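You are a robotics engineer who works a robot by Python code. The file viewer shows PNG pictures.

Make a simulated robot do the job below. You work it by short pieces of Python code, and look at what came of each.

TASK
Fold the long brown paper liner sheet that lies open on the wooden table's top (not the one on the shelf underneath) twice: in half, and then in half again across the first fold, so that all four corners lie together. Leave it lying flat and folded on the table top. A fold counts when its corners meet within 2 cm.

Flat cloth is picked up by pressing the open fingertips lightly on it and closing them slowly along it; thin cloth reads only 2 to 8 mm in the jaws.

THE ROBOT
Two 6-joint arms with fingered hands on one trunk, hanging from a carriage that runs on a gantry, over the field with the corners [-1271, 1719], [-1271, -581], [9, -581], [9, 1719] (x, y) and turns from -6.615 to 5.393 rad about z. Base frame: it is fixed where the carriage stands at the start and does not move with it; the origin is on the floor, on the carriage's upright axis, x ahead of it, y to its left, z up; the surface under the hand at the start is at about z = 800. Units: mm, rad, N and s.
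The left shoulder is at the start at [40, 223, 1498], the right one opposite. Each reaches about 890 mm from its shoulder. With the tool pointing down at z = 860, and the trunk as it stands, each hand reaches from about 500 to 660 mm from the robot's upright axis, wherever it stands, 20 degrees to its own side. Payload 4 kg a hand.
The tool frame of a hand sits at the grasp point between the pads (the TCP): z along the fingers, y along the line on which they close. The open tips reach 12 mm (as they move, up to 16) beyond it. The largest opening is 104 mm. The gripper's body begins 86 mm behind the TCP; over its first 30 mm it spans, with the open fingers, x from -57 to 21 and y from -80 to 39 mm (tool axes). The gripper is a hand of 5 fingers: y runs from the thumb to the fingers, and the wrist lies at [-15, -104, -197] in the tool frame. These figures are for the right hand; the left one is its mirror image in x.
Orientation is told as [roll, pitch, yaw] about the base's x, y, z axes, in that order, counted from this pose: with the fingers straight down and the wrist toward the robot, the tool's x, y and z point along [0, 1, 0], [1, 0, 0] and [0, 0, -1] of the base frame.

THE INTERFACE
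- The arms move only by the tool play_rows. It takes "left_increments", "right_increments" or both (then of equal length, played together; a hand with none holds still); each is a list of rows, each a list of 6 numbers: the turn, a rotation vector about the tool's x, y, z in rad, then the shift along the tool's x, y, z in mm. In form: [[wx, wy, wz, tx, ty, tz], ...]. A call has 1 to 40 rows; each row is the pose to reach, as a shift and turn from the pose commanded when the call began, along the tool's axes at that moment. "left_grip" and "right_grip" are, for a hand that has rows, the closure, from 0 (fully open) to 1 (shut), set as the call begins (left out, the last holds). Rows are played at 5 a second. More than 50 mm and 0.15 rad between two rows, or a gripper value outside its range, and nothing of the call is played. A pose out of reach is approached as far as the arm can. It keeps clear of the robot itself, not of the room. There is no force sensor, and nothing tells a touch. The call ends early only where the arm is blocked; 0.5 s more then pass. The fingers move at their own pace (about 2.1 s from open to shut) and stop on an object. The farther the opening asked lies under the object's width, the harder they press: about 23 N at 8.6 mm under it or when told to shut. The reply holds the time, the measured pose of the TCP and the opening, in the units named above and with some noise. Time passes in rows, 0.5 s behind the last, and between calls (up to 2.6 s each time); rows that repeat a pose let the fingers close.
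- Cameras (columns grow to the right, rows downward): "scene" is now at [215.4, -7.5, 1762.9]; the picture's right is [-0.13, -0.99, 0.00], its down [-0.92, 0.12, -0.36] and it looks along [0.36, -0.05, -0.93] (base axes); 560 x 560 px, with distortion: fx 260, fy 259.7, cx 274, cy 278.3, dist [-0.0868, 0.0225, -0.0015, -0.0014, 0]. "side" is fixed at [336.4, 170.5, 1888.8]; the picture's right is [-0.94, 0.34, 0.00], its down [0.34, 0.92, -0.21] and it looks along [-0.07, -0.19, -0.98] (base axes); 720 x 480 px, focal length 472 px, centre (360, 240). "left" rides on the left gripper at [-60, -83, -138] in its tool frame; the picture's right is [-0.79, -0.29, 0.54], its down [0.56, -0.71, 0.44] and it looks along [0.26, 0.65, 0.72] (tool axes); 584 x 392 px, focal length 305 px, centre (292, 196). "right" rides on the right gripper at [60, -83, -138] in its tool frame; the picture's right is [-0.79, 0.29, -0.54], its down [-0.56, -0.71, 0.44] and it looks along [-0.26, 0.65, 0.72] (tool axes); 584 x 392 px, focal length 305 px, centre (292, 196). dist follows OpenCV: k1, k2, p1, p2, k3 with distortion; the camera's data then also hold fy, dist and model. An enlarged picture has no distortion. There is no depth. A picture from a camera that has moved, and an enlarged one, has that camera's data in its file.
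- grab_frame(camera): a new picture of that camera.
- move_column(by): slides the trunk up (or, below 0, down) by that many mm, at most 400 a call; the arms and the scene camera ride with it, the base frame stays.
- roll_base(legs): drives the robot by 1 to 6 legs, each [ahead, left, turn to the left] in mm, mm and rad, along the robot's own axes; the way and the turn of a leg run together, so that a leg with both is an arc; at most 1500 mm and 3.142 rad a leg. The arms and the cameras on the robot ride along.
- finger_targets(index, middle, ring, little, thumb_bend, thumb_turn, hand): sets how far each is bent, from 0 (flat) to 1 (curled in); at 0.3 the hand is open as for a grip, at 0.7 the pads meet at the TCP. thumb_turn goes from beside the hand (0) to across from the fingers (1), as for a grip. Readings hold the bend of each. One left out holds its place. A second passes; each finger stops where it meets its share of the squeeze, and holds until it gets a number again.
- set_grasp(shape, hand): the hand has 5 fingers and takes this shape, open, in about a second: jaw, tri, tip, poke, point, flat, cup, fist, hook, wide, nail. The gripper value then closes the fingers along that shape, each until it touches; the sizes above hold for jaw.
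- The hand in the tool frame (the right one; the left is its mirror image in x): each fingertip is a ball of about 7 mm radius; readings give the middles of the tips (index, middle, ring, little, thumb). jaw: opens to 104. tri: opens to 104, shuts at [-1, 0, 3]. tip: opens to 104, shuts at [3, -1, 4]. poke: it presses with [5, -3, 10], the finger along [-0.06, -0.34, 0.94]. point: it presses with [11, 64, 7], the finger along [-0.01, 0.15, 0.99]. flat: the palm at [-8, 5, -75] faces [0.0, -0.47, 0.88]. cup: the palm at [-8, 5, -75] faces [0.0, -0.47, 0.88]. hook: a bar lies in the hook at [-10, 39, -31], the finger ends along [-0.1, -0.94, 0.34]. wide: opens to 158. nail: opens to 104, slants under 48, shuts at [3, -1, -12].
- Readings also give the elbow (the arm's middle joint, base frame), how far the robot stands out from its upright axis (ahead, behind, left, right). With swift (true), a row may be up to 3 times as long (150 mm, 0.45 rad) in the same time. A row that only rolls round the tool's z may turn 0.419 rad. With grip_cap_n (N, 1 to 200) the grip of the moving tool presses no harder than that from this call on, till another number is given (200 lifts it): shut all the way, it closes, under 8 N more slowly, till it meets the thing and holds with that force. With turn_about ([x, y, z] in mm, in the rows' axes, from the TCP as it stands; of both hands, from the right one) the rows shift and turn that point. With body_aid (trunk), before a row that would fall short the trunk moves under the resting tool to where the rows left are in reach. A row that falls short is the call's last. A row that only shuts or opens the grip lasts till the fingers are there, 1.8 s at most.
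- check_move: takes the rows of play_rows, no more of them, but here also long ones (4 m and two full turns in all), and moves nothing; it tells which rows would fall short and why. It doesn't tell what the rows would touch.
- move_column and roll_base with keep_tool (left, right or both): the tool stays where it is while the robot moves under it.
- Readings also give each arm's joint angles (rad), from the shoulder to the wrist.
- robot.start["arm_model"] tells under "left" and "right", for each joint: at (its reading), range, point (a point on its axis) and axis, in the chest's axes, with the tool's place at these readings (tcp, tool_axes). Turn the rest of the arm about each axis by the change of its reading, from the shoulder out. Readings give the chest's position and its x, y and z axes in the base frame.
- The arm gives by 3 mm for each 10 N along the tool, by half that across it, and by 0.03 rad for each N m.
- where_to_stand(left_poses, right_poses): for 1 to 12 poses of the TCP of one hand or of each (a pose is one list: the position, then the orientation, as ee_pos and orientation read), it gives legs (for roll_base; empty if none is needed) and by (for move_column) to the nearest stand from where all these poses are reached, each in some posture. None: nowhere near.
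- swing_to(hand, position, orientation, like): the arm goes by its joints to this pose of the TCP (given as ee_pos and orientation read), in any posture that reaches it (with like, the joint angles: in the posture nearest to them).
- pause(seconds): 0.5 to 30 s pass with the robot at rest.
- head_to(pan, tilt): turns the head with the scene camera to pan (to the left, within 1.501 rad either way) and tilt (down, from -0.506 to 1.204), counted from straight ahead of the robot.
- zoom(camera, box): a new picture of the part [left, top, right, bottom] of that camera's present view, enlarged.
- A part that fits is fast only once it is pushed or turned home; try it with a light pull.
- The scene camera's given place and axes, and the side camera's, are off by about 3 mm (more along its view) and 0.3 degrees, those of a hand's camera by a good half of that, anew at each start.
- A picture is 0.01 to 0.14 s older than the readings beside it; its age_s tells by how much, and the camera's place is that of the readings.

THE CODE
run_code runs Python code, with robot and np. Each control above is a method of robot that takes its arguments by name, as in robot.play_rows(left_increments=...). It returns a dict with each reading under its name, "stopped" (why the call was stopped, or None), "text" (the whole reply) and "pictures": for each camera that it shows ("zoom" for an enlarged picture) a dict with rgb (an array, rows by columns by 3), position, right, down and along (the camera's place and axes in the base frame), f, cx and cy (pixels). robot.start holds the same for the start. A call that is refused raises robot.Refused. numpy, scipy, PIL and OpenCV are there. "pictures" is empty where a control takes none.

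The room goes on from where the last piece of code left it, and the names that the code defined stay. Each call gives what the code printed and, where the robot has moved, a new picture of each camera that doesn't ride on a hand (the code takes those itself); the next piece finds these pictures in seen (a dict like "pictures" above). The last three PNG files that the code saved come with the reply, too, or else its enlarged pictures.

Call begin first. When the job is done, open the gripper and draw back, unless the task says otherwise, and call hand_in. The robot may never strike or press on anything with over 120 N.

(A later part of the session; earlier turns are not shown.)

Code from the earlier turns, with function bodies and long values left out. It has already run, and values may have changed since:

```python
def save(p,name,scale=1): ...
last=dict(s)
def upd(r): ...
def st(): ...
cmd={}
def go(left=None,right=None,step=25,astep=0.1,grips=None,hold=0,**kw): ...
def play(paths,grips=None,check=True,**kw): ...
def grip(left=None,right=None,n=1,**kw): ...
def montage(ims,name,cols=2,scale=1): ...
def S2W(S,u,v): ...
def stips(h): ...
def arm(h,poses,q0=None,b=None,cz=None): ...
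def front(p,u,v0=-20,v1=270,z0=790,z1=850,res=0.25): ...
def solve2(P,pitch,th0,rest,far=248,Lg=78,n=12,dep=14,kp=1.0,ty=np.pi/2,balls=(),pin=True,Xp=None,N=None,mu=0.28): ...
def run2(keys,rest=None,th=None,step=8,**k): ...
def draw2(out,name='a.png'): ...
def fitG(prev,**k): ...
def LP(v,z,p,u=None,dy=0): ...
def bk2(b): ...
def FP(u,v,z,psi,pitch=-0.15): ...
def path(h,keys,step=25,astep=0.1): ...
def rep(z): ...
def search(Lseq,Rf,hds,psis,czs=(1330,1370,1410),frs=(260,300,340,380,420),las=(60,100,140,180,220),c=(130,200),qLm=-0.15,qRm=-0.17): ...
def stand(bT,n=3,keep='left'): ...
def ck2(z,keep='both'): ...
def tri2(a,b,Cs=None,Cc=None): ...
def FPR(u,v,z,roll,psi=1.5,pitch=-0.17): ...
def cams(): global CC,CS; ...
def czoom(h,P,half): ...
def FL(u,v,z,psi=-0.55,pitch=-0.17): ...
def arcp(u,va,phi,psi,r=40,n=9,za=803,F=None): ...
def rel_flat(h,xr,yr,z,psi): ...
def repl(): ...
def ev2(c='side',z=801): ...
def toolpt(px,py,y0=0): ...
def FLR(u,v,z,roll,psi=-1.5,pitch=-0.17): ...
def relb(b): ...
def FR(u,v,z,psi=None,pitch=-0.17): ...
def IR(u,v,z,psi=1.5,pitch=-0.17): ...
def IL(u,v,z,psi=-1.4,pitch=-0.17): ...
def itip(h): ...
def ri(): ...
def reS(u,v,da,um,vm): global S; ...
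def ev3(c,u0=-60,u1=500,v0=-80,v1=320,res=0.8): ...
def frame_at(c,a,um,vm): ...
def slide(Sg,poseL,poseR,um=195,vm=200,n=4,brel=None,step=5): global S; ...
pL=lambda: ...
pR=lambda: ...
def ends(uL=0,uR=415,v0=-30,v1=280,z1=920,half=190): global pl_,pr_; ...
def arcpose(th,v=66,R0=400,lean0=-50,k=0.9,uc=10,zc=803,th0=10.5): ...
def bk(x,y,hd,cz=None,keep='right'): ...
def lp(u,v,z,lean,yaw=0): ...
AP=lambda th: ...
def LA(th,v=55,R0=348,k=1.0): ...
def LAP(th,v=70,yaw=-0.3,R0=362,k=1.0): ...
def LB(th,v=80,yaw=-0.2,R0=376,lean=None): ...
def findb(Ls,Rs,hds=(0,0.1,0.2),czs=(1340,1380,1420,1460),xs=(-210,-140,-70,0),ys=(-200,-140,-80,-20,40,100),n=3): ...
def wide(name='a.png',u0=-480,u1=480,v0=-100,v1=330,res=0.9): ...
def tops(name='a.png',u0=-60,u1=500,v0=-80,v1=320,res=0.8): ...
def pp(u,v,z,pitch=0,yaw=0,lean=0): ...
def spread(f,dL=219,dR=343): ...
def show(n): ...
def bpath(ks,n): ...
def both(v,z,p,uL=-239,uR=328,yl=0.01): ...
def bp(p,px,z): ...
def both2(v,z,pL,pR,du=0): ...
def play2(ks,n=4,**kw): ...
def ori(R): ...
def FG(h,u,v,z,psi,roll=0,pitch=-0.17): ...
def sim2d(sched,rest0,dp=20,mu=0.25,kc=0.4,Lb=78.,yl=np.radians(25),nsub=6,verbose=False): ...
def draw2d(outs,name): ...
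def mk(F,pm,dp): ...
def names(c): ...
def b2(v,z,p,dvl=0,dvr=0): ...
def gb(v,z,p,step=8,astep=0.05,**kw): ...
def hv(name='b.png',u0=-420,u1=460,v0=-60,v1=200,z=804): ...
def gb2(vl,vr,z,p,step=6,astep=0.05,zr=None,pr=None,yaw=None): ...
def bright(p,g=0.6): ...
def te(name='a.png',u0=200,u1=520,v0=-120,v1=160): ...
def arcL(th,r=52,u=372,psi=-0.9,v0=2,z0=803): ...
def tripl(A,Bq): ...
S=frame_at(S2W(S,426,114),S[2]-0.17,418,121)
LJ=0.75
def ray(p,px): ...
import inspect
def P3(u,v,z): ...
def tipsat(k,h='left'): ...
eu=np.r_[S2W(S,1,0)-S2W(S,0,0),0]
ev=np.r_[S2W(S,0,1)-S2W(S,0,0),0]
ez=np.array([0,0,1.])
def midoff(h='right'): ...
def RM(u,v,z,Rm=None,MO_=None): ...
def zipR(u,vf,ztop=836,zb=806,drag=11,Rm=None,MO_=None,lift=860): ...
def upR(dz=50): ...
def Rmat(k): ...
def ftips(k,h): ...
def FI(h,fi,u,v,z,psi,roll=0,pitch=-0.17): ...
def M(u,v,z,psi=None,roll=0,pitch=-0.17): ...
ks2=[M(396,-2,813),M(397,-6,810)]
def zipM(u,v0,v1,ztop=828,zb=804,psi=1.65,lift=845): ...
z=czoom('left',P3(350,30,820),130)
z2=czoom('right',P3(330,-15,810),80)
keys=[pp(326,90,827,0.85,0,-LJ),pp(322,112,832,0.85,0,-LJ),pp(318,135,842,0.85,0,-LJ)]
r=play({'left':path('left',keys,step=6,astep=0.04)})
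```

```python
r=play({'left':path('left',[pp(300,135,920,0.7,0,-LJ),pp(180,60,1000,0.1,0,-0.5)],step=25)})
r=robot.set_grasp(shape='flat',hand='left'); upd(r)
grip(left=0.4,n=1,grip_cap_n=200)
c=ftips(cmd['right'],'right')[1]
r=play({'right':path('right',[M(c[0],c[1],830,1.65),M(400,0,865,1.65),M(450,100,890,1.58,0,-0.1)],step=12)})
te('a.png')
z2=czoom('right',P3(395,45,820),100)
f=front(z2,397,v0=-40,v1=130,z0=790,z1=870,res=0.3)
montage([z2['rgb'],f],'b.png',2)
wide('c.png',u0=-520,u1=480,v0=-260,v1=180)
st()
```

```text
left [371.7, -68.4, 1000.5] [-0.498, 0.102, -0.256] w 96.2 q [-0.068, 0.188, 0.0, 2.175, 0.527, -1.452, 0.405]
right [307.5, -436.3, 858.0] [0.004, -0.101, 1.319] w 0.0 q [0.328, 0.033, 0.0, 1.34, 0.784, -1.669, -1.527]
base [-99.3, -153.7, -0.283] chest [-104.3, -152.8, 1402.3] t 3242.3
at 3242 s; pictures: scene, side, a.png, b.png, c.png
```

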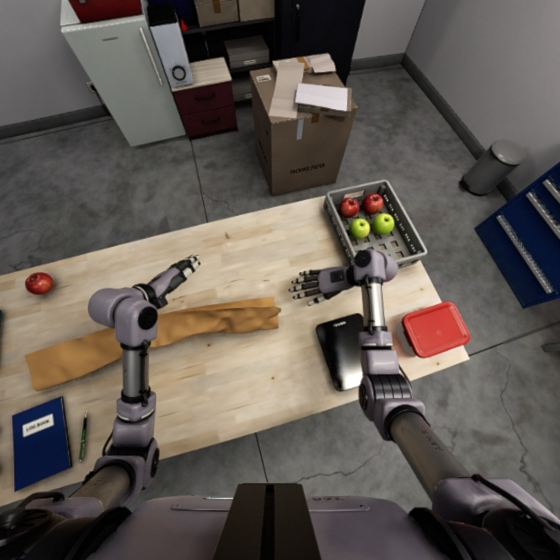

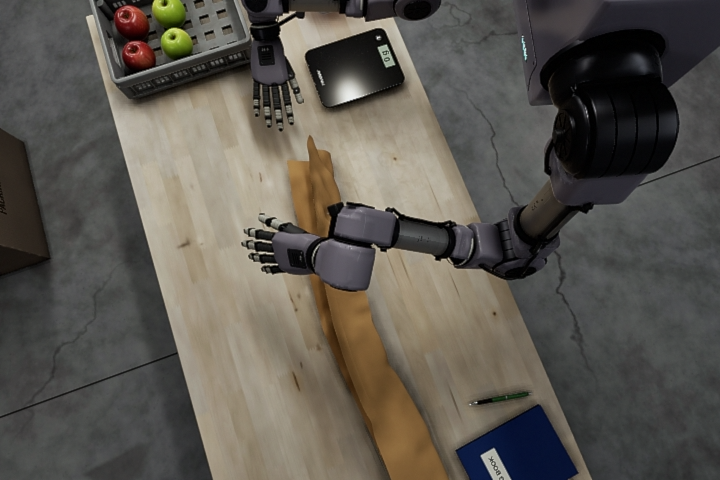

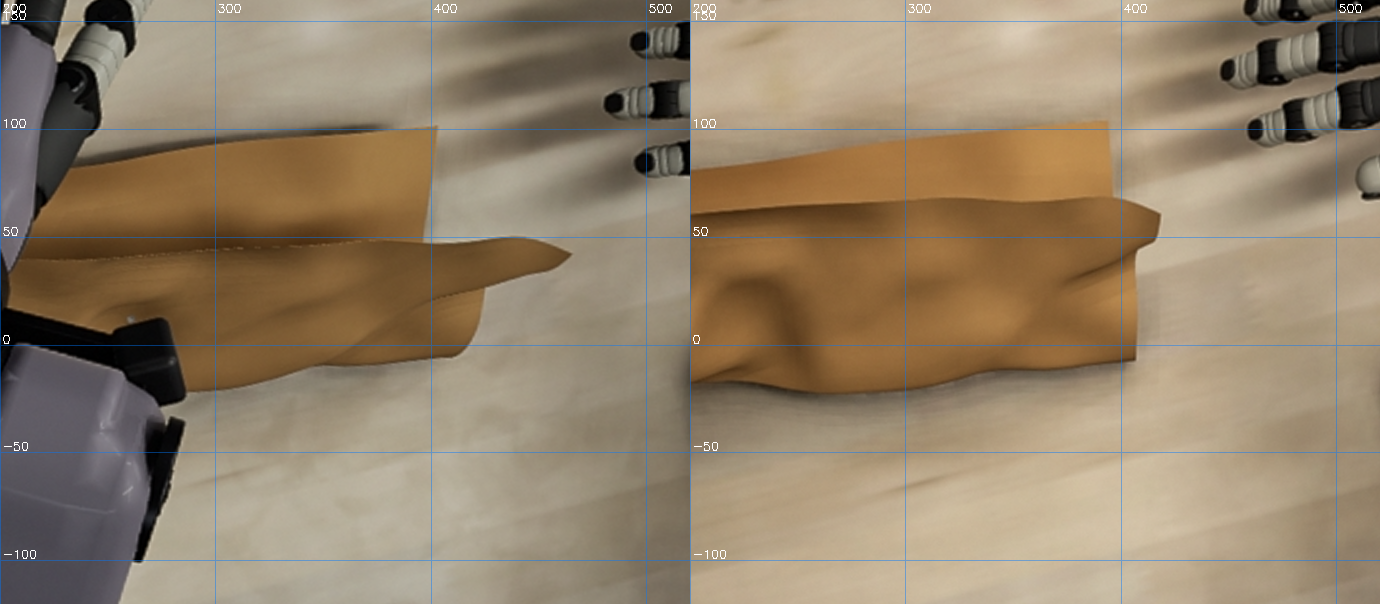

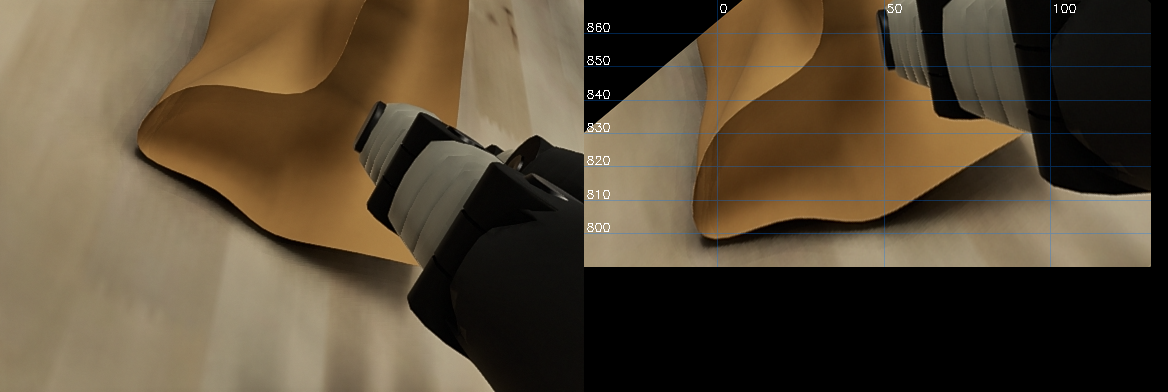

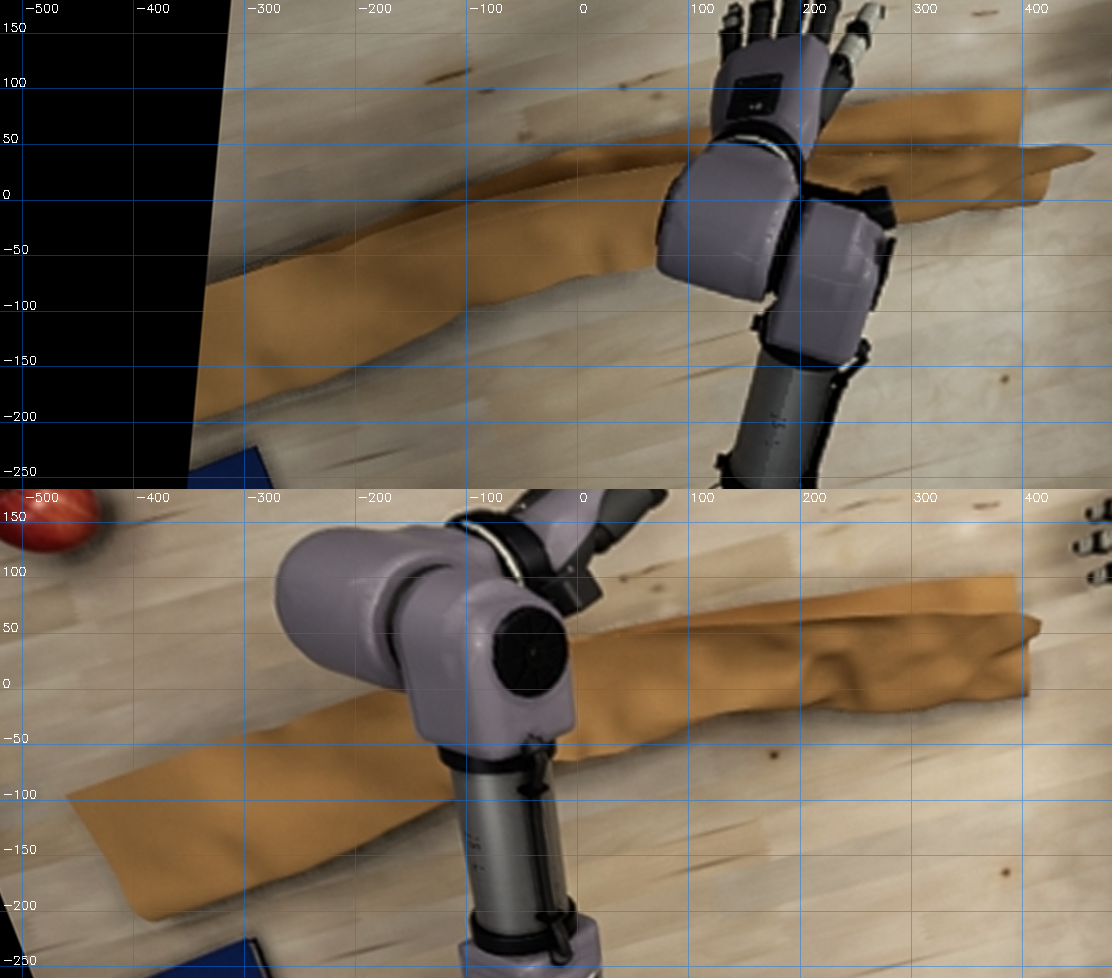

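```python
def setS(c,a,um=418,vm=0):
    global S,eu,ev
    a=float(a); e_u=np.array([np.sin(a),-np.cos(a)]); e_v=np.array([np.cos(a),np.sin(a)])
    o=np.array(c[:2])-um*e_u-vm*e_v
    S=np.array([o[0],o[1],a]); eu=np.r_[e_u,0]; ev=np.r_[e_v,0]
S1_=S.copy()
setS(S2W(S,405,-11),-0.26+0.13)
print(S)
def MR(u,v,z,psi=0.9,roll=0.08,pitch=-0.17): return FI('right',1,u,v,z,psi,roll,pitch)
def ML(u,v,z,psi=-0.9,roll=-0.08,pitch=-0.17): return FI('left',1,u,v,z,psi,roll,pitch)
print(ftips(MR(370,10,806),'right').round(0)); print(ftips(ML(320,10,806),'left').round(0))
print(ftips(ML(320,10,806,roll=0.08),'left').round(0))
res=findb([ML(330,10,806),ML(230,10,806),ML(300,20,880)],[MR(380,10,806),MR(330,10,806),MR(370,10,900)],hds=(-0.25,-0.13,0),czs=(1340,1380,1420),xs=(-330,-270,-210,-150),ys=(-220,-170,-120,-70),n=4)
```

```text
[302.287 147.902  -0.13 ]
[[364. -16. 810.]
 [370.  10. 806.]
 [393.  23. 807.]
 [428.  27. 813.]
 [382. -61. 828.]]
[[326. -16. 810.]
 [320.  10. 806.]
 [297.  23. 807.]
 [262.  27. 813.]
 [308. -61. 828.]]
[[327. -16. 806.]
 [320.  10. 806.]
 [298.  23. 811.]
 [263.  26. 820.]
 [309. -63. 820.]]
(-0.03, -0.25, 1420, -270, -70, [0.0, 0.32, 0.27, -0.13, 1.24, 1077.94, -0.87], [0.0, 0.27, 0.25, -0.15, 1.02, 1088.77, -0.98])
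(-0.03, -0.13, 1420, -330, -120, [0.0, 0.19, 0.31, -0.09, 0.84, 1100.47, -0.88], [0.0, 0.22, 0.25, -0.15, 0.84, 1096.71, -0.84])
(-0.04, -0.13, 1420, -270, -120, [0.0, 0.31, 0.28, -0.12, 1.19, 1081.65, -0.95], [0.0, 0.33, 0.24, -0.16, 1.17, 1081.32, -0.93])
(-0.05, -0.25, 1380, -330, -70, [0.0, 0.32, 0.3, -0.1, 1.19, 1049.07, -0.95], [0.0, 0.24, 0.23, -0.17, 0.9, 1070.28, -1.0])
at 3242 s; pictures: none, as the robot has not moved
```

```python
r=go(right=(cmd['right'][0]+ez*110,cmd['right'][1]),step=25)
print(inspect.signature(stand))
stand((-290,-115,-0.15))
ck2(1410,None) if False else None
st()
r=go(left=ML(200,20,1000),right=MR(470,10,980),step=30)
st()
wide('c.png',u0=-500,u1=500,v0=-200,v1=240)
```

```text
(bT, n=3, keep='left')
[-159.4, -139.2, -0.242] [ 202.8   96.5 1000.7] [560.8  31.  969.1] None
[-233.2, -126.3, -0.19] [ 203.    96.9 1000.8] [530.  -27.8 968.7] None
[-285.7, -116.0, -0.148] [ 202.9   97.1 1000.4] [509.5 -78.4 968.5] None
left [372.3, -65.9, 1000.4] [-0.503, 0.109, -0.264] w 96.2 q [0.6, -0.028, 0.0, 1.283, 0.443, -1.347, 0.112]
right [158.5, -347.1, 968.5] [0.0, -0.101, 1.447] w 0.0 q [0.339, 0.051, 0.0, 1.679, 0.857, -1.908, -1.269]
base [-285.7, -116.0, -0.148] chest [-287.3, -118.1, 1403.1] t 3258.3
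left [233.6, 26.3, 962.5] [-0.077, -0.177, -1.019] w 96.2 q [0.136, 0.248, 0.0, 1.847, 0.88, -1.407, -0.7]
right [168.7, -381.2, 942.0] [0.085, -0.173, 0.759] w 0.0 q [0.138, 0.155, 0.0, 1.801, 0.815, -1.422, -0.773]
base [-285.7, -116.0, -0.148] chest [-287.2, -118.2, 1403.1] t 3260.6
at 3261 s; pictures: scene, side, c.png
```

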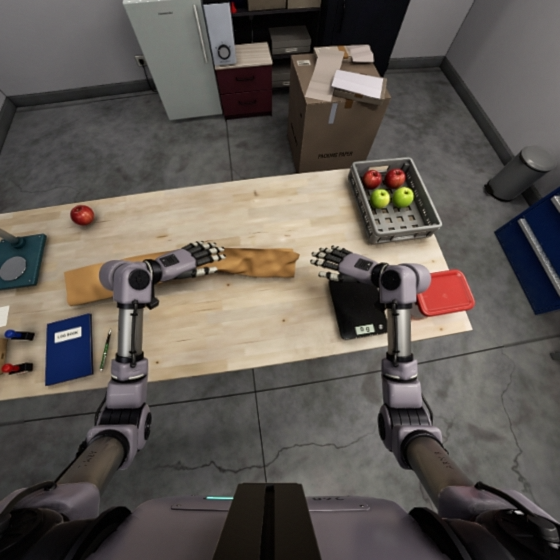

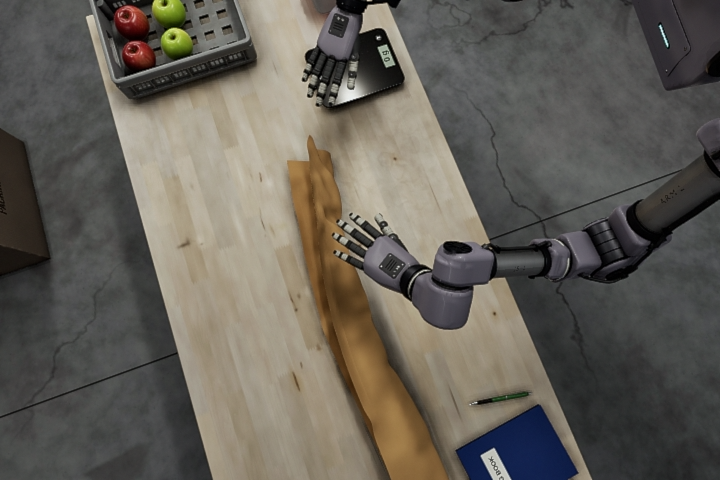

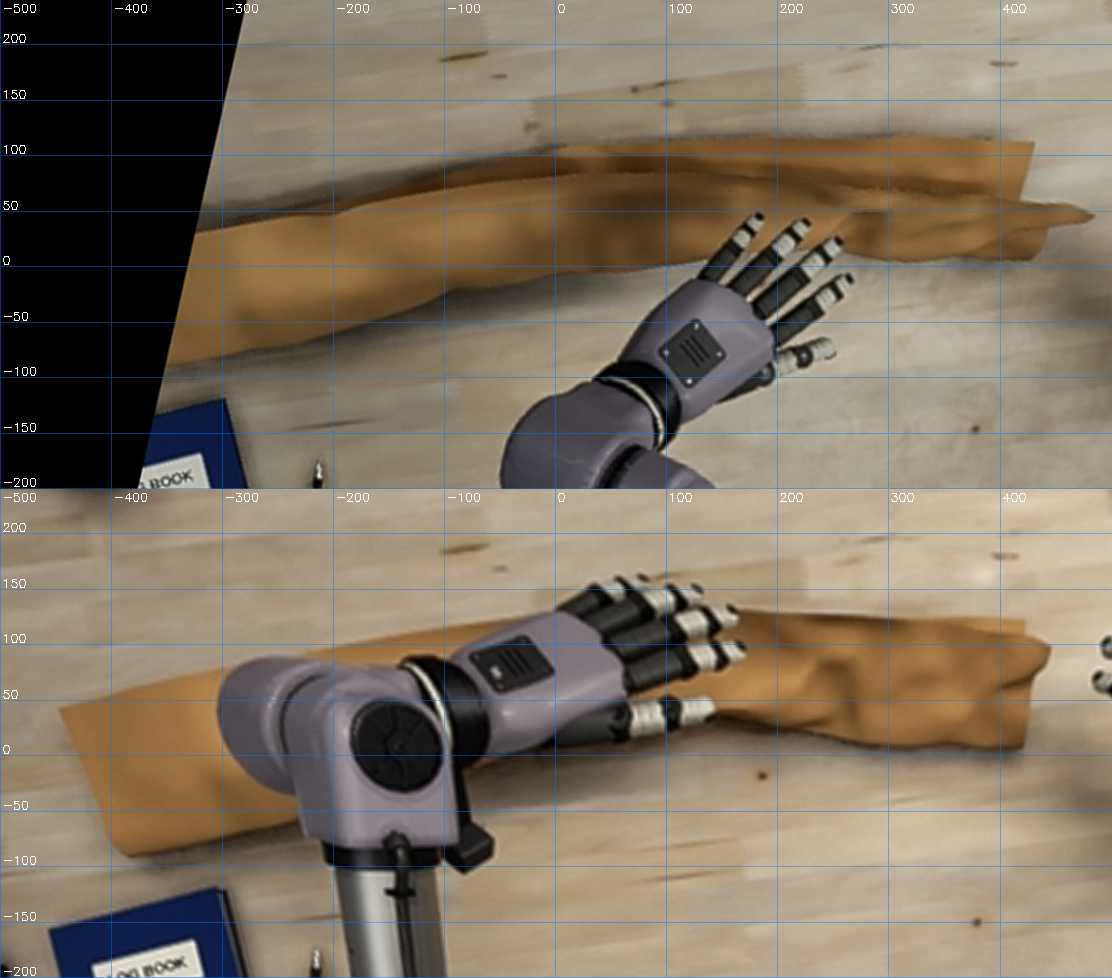

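```python
ks=[MR(400,0,900,roll=0),MR(385,10,870,roll=0),MR(385,13,850,roll=0)]
r=play({'right':path('right',ks,step=15)})
ks=[MR(385,17,842,roll=0),MR(385,24,831,roll=0),MR(385,28,820,roll=0)]
r=play({'right':path('right',ks,step=4)})
print(stips('right'))
r=go(left=ML(120,-20,1000),step=30)
def te2(name='a.png',uc=330,half=150,v0=-70,v1=170): return tops(name,uc-half,uc+half,v0,v1,0.45)
te2()
```

```text
[[376.0, 1.0, 823.0], [384.0, 26.0, 821.0], [406.0, 40.0, 823.0], [441.0, 44.0, 830.0], [395.0, -45.0, 839.0]]
at 3268 s; pictures: scene, side, a.png
```

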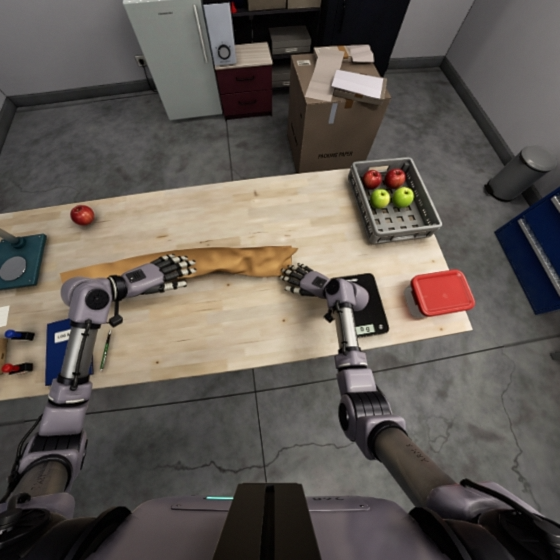

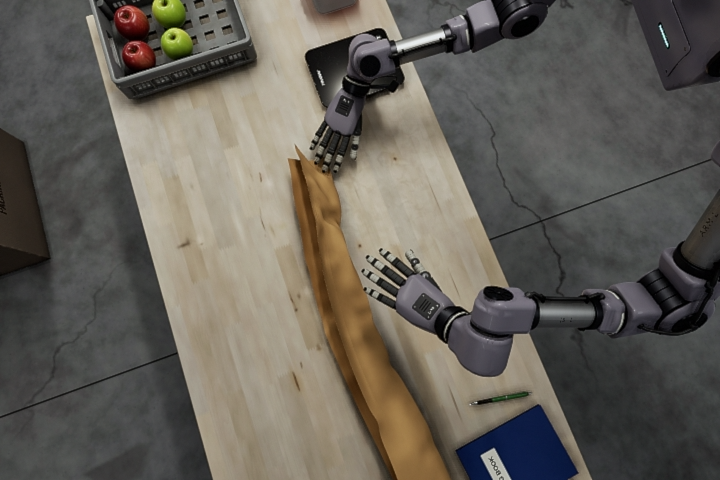

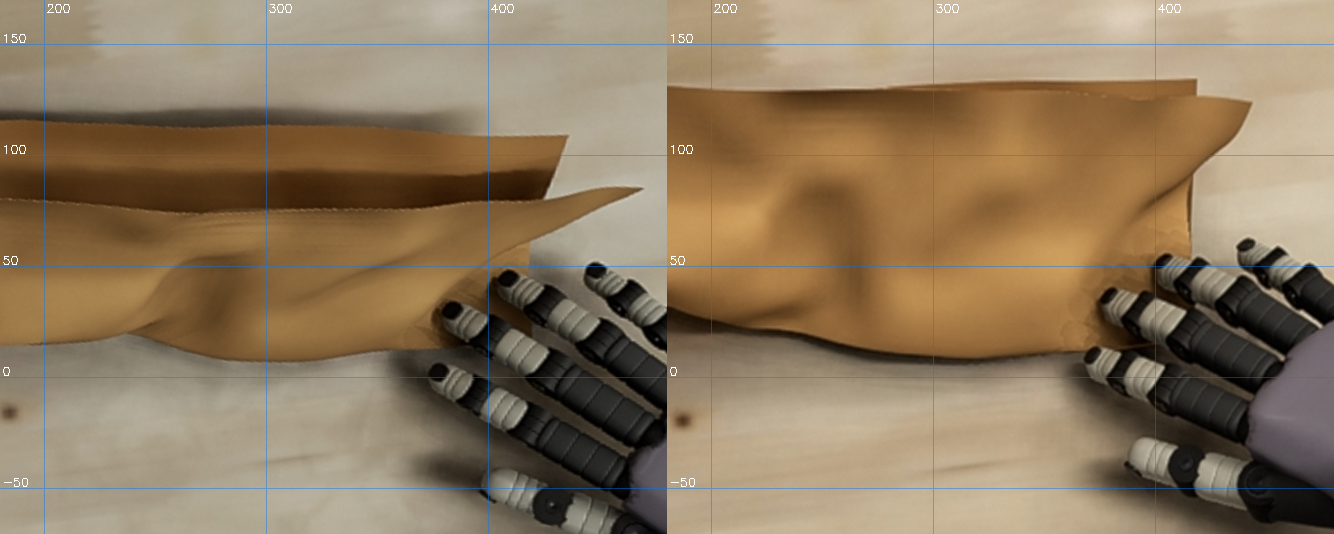

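```python
ks=[MR(385,30,812,roll=0.05),MR(385,30,803,roll=0.05)]
r=play({'right':path('right',ks,step=3)})
print(stips('right'))
te2()
z=czoom('left',P3(350,40,820),140)
save(z,'b.png')
```

```text
[[377.0, 3.0, 809.0], [384.0, 30.0, 809.0], [407.0, 44.0, 808.0], [443.0, 47.0, 813.0], [397.0, -42.0, 826.0]]
at 3271 s; pictures: scene, side, a.png, b.png
```

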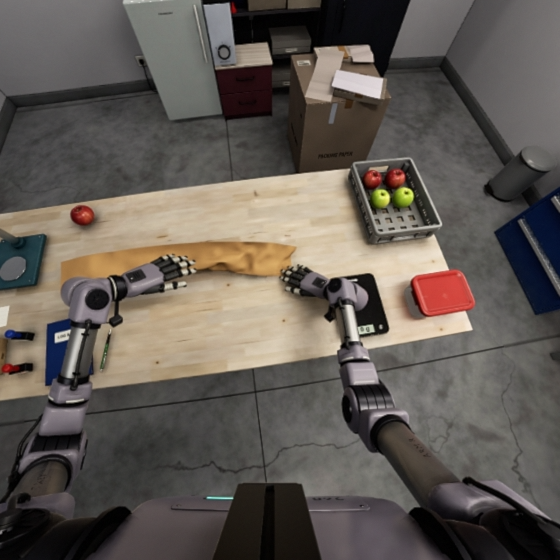

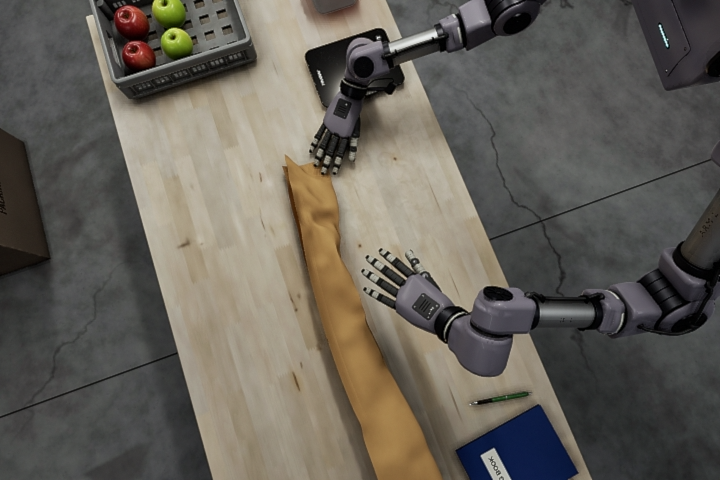

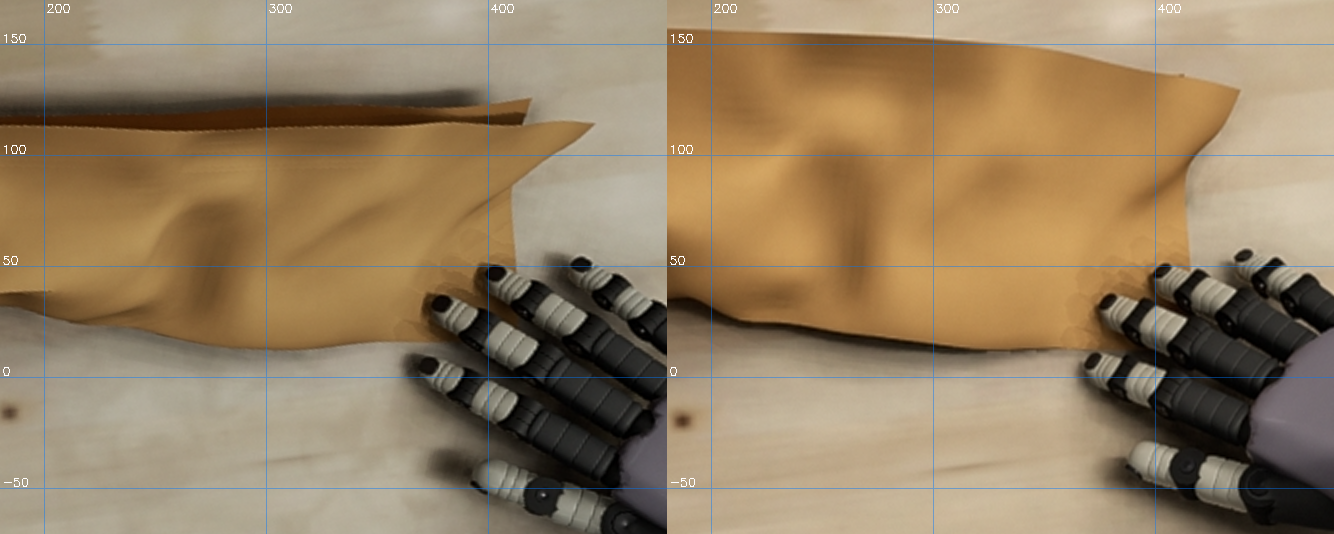

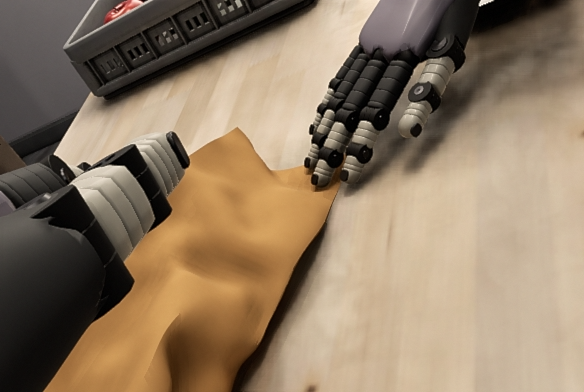

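```python
print(tri2((447,114),(437,129)),tri2((419,125),(412,135)))
ks=[ML(300,10,900,roll=0.03),ML(342,29,865,roll=0.03),ML(342,29,840,roll=0.03)]
r=play({'left':path('left',ks,step=18)})
ks=[ML(342,28,822,roll=0.03),ML(342,27,812,roll=0.03),ML(342,27,804,roll=0.03)]
r=play({'left':path('left',ks,step=4)})
print(stips('left'),stips('right'))
te2()
z=czoom('left',P3(330,30,815),120)
z2=czoom('right',P3(300,30,815),120)
montage([z['rgb'],z2['rgb']],'b.png',2)
wide('c.png',u0=-500,u1=500,v0=-200,v1=240)
```

```text
[435.2 114.4 831.5  10.2] [411.4 125.  822.    6.7]
[[348.0, 1.0, 806.0], [342.0, 29.0, 807.0], [319.0, 41.0, 808.0], [286.0, 46.0, 818.0], [332.0, -45.0, 822.0]] [[377.0, 5.0, 811.0], [385.0, 30.0, 807.0], [407.0, 45.0, 809.0], [443.0, 48.0, 815.0], [397.0, -41.0, 827.0]]
at 3281 s; pictures: scene, side, a.png, b.png, c.png
```

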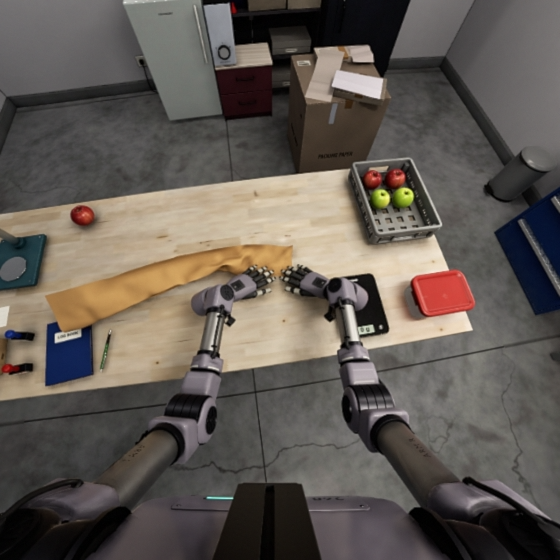

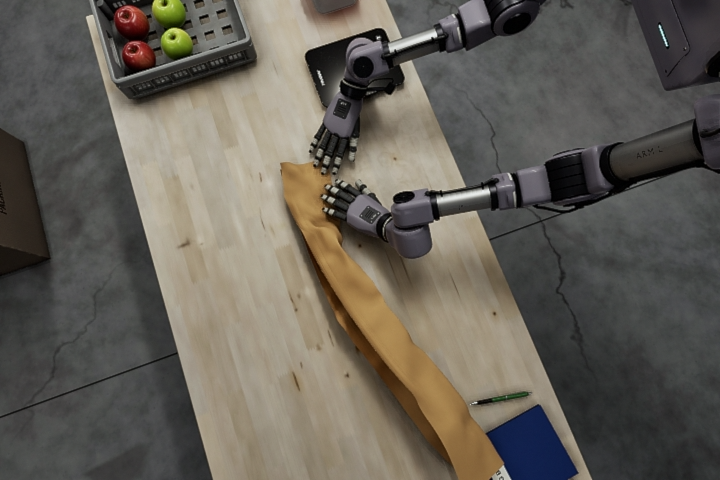

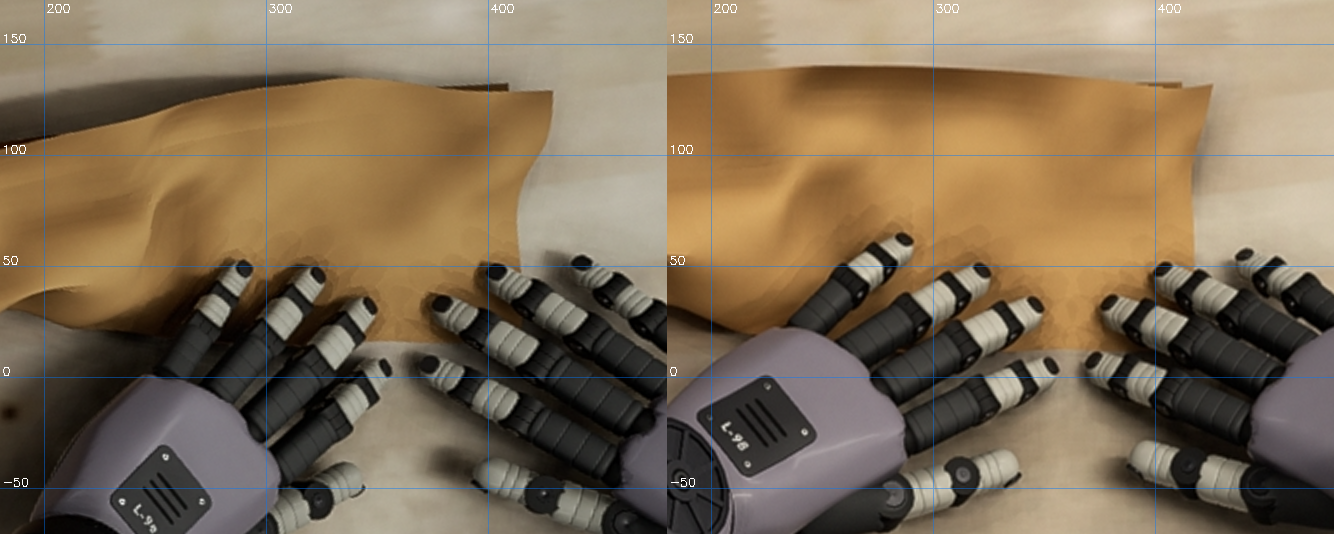

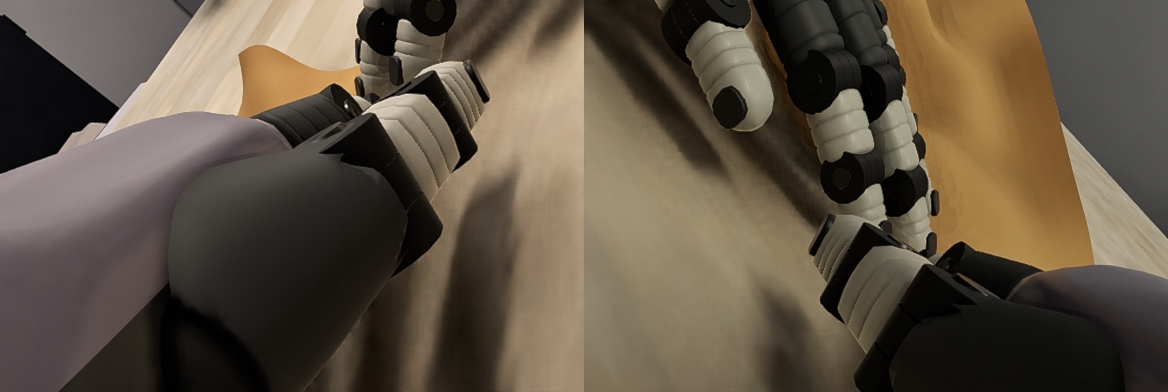

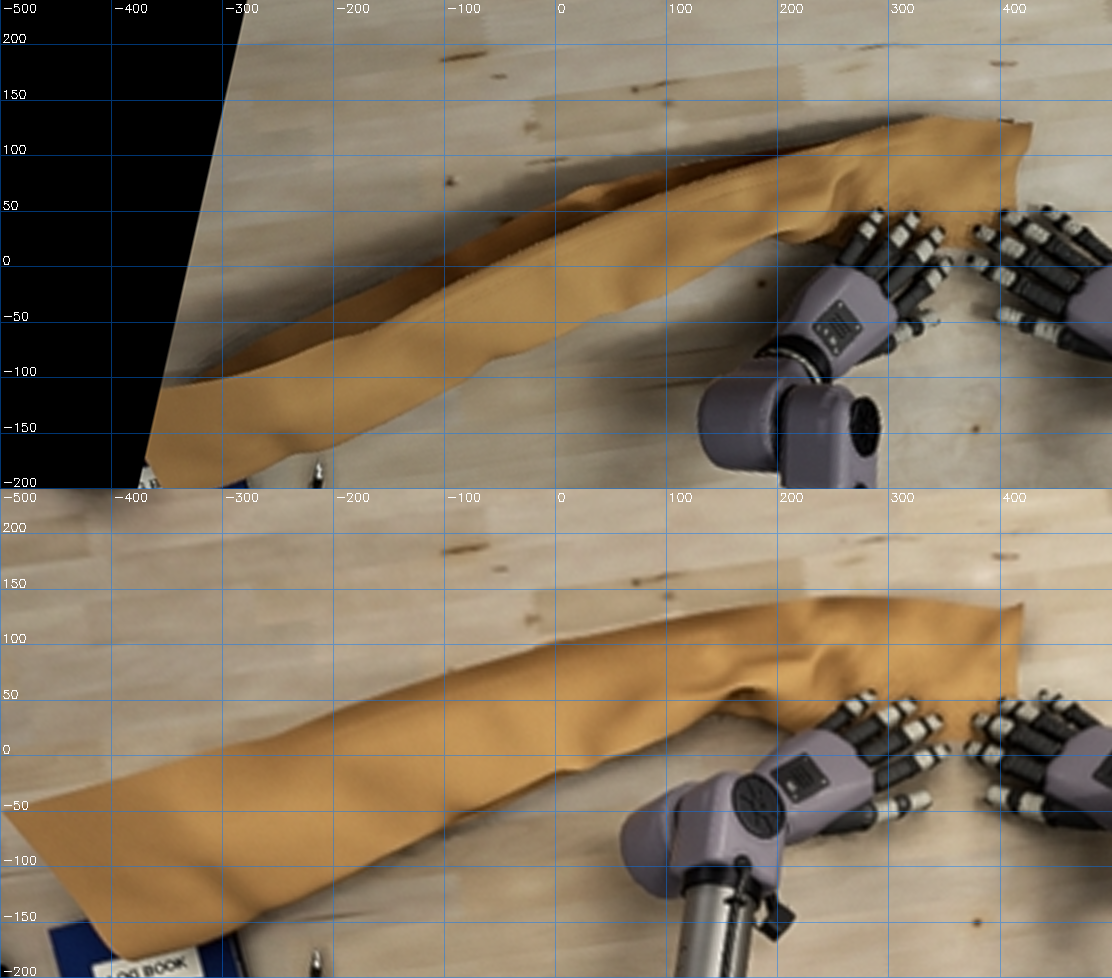

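```python
r=play({'left':path('left',[ML(342,27,850,roll=0.03),ML(250,-70,900,roll=0.03),ML(190,-110,880,psi=-0.7)],step=18)})
st()
te2(uc=270,half=190,v0=-70,v1=170)
z=czoom('left',P3(230,30,825),160)
z2=czoom('right',P3(150,20,825),160)
montage([z['rgb'],z2['rgb']],'b.png',2)
wide('c.png',u0=-500,u1=500,v0=-200,v1=240)
```

```text
left [90.4, 38.0, 843.1] [-0.079, -0.171, -0.818] w 96.2 q [-0.361, 0.175, 0.0, 1.96, 0.752, -0.99, -0.757]
right [202.5, -299.3, 768.3] [0.049, -0.187, 0.765] w 0.0 q [0.257, -0.068, 0.0, 1.105, 0.742, -0.967, -1.211]
base [-285.6, -116.0, -0.148] chest [-286.9, -118.0, 1403.1] t 3284.6
at 3286 s; pictures: scene, side, a.png, b.png, c.png
```

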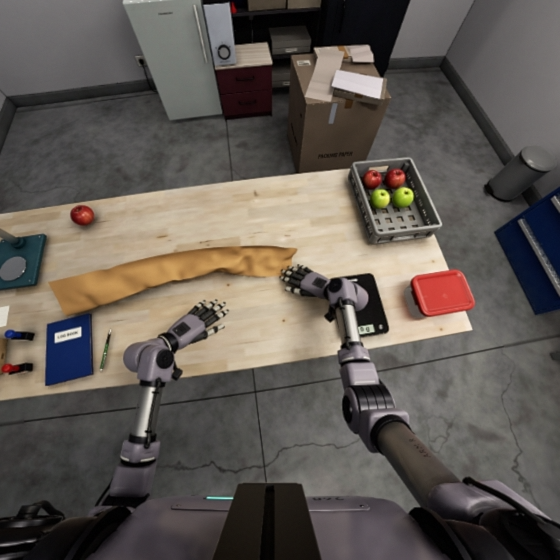

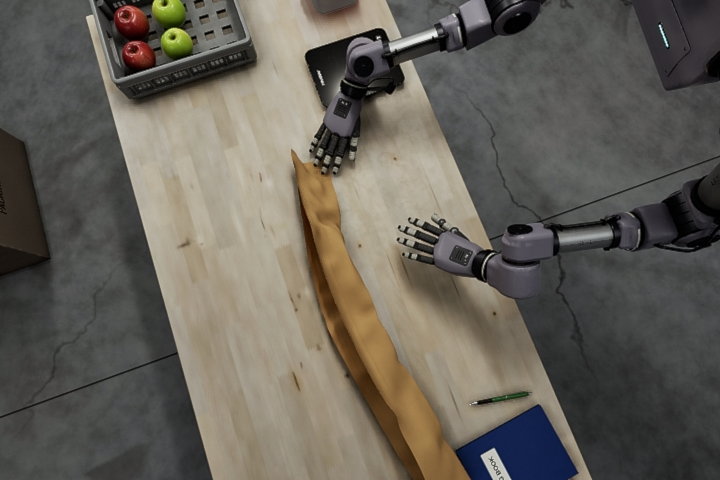

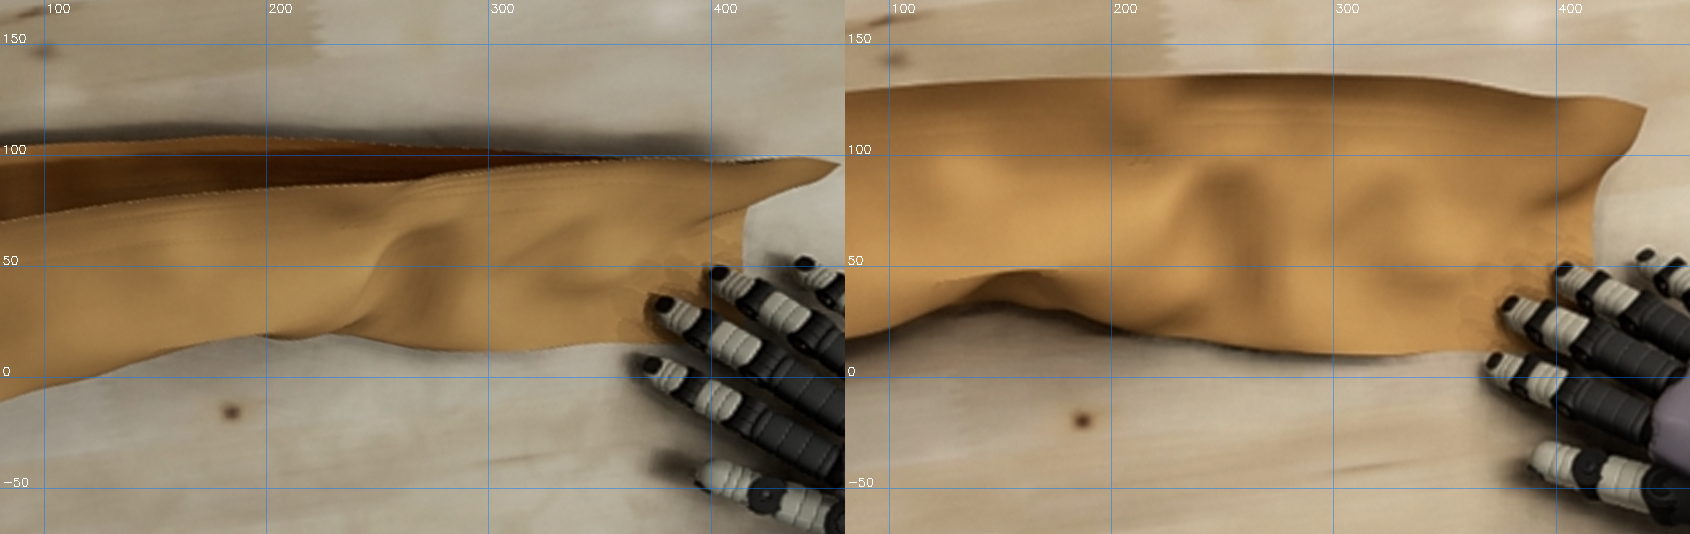

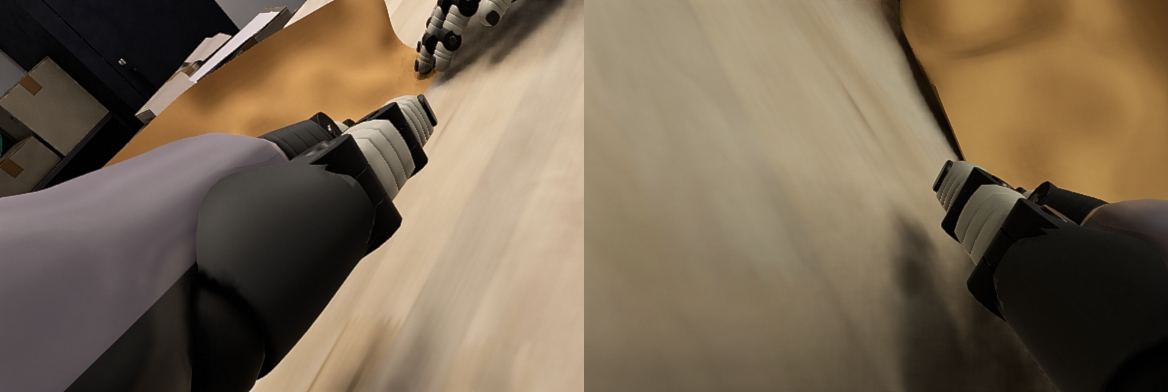

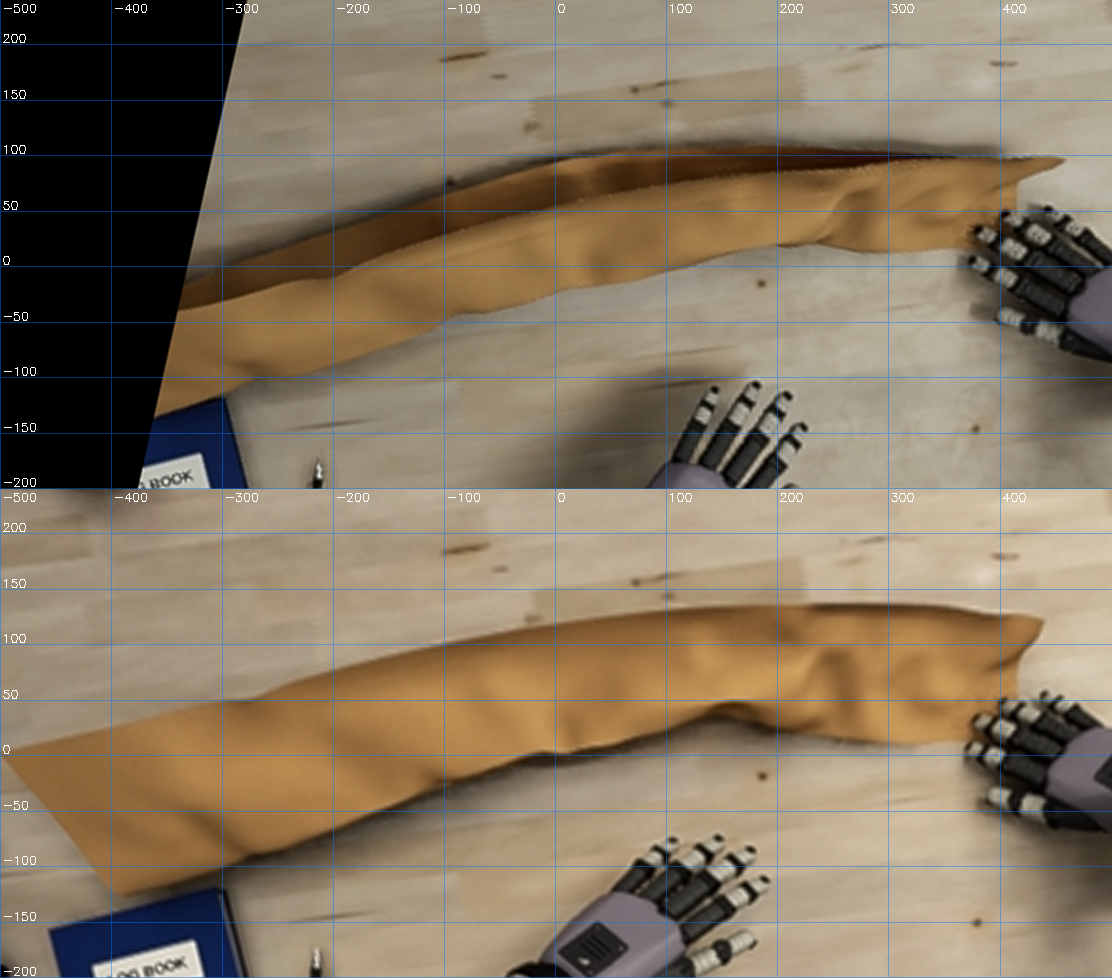

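```python
def MLp(u,v,z): return ML(u,v,z,psi=-0.15,roll=0,pitch=-0.05)
ks=[MLp(-120,-100,900),MLp(-140,-85,860),MLp(-140,-80,815)]
ks2=[MLp(-143,-40,813),MLp(-146,10,813)]
print(arm('left',ks+ks2)); print(ftips(ks[-1],'left').round(0), P3(-140,-80,0), ks[-1][0])
r=play({'left':path('left',ks,step=22)})
r=play({'left':path('left',ks2,step=8)})
st()
wide('c.png',u0=-500,u1=500,v0=-200,v1=240)
```

```text
[[ 0.     0.22   0.532 -0.62   0.866  0.     1.858  0.593 -0.462  0.219]
 [ 0.001  0.223  0.687 -0.464  0.761  0.     1.682  0.795 -0.494 -0.097]
 [ 0.001  0.212  0.805 -0.347  0.647  0.     1.514  0.887 -0.501 -0.33 ]
 [ 0.     0.227  0.953 -0.199  0.605  0.     1.406  0.905 -0.572 -0.411]
 [ 0.     0.235  0.955 -0.012  0.553  0.     1.248  0.909 -0.64  -0.506]]
[[-117.  -94.  819.]
 [-140.  -80.  815.]
 [-165.  -86.  819.]
 [-193. -106.  830.]
 [ -99. -138.  839.]] [241.111 297.091   0.   ] [137.093 316.597 789.502]
left [229.5, 309.6, 787.5] [-0.001, -0.046, -0.283] w 96.2 q [0.0, 0.552, 0.0, 1.236, 0.913, -0.646, -0.515]
right [202.2, -299.6, 768.3] [0.048, -0.185, 0.766] w 0.0 q [0.257, -0.068, 0.0, 1.107, 0.744, -0.967, -1.213]
base [-285.7, -116.0, -0.148] chest [-287.0, -118.2, 1403.1] t 3293.5
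at 3294 s; pictures: scene, side, c.png
```

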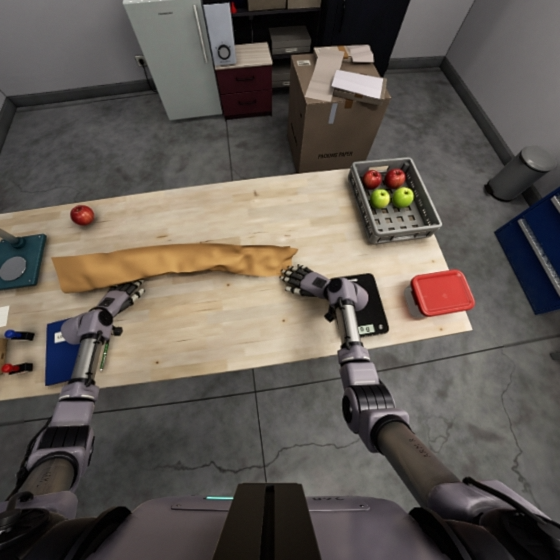

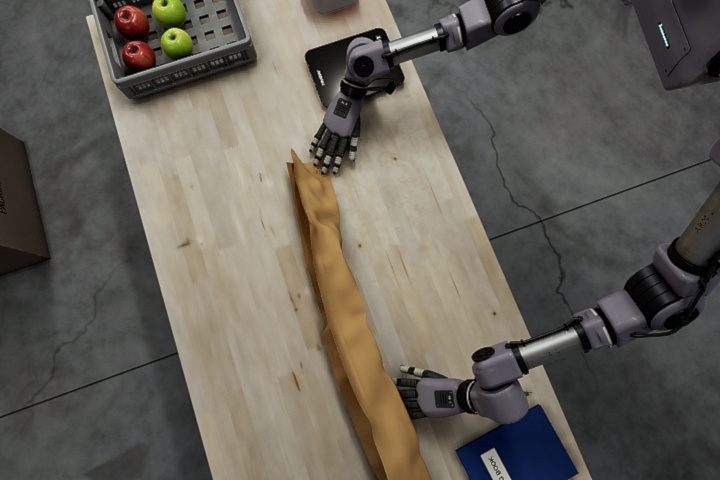

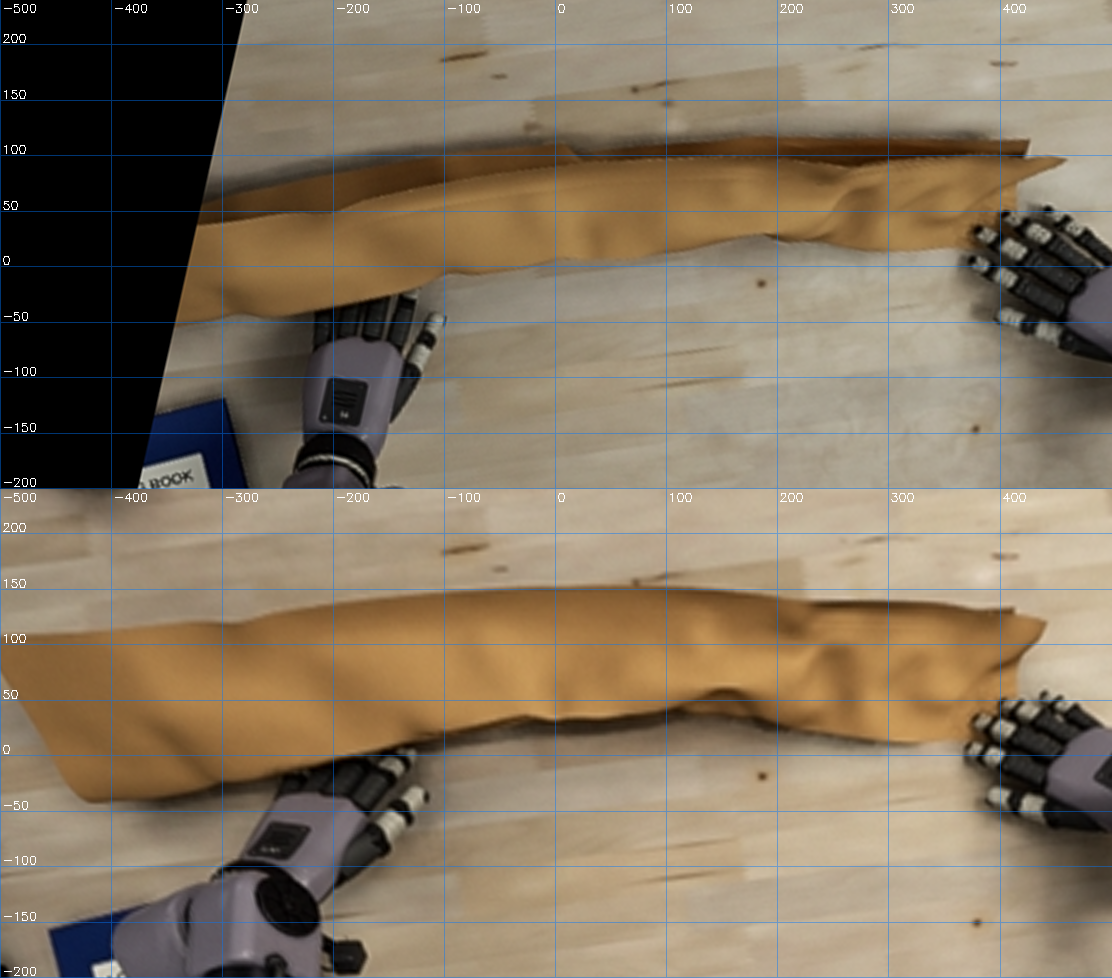

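```python
r=play({'left':path('left',[MLp(-146,5,809),MLp(-143,-50,809),MLp(-140,-75,830),MLp(-120,-80,920)],step=10)})
wide('b.png',u0=-500,u1=500,v0=-200,v1=240)
def MLw(u,v,z,roll=-0.05): return ML(u,v,z,psi=-0.7,roll=roll,pitch=-0.12)
r=play({'left':path('left',[MLw(60,-30,940)],step=25)})
te2(uc=180,half=190,v0=-70,v1=190)
z=czoom('left',P3(200,20,825),160)
save(z,'c.png')
```

```text
at 3301 s; pictures: scene, side, b.png, a.png, c.png
```

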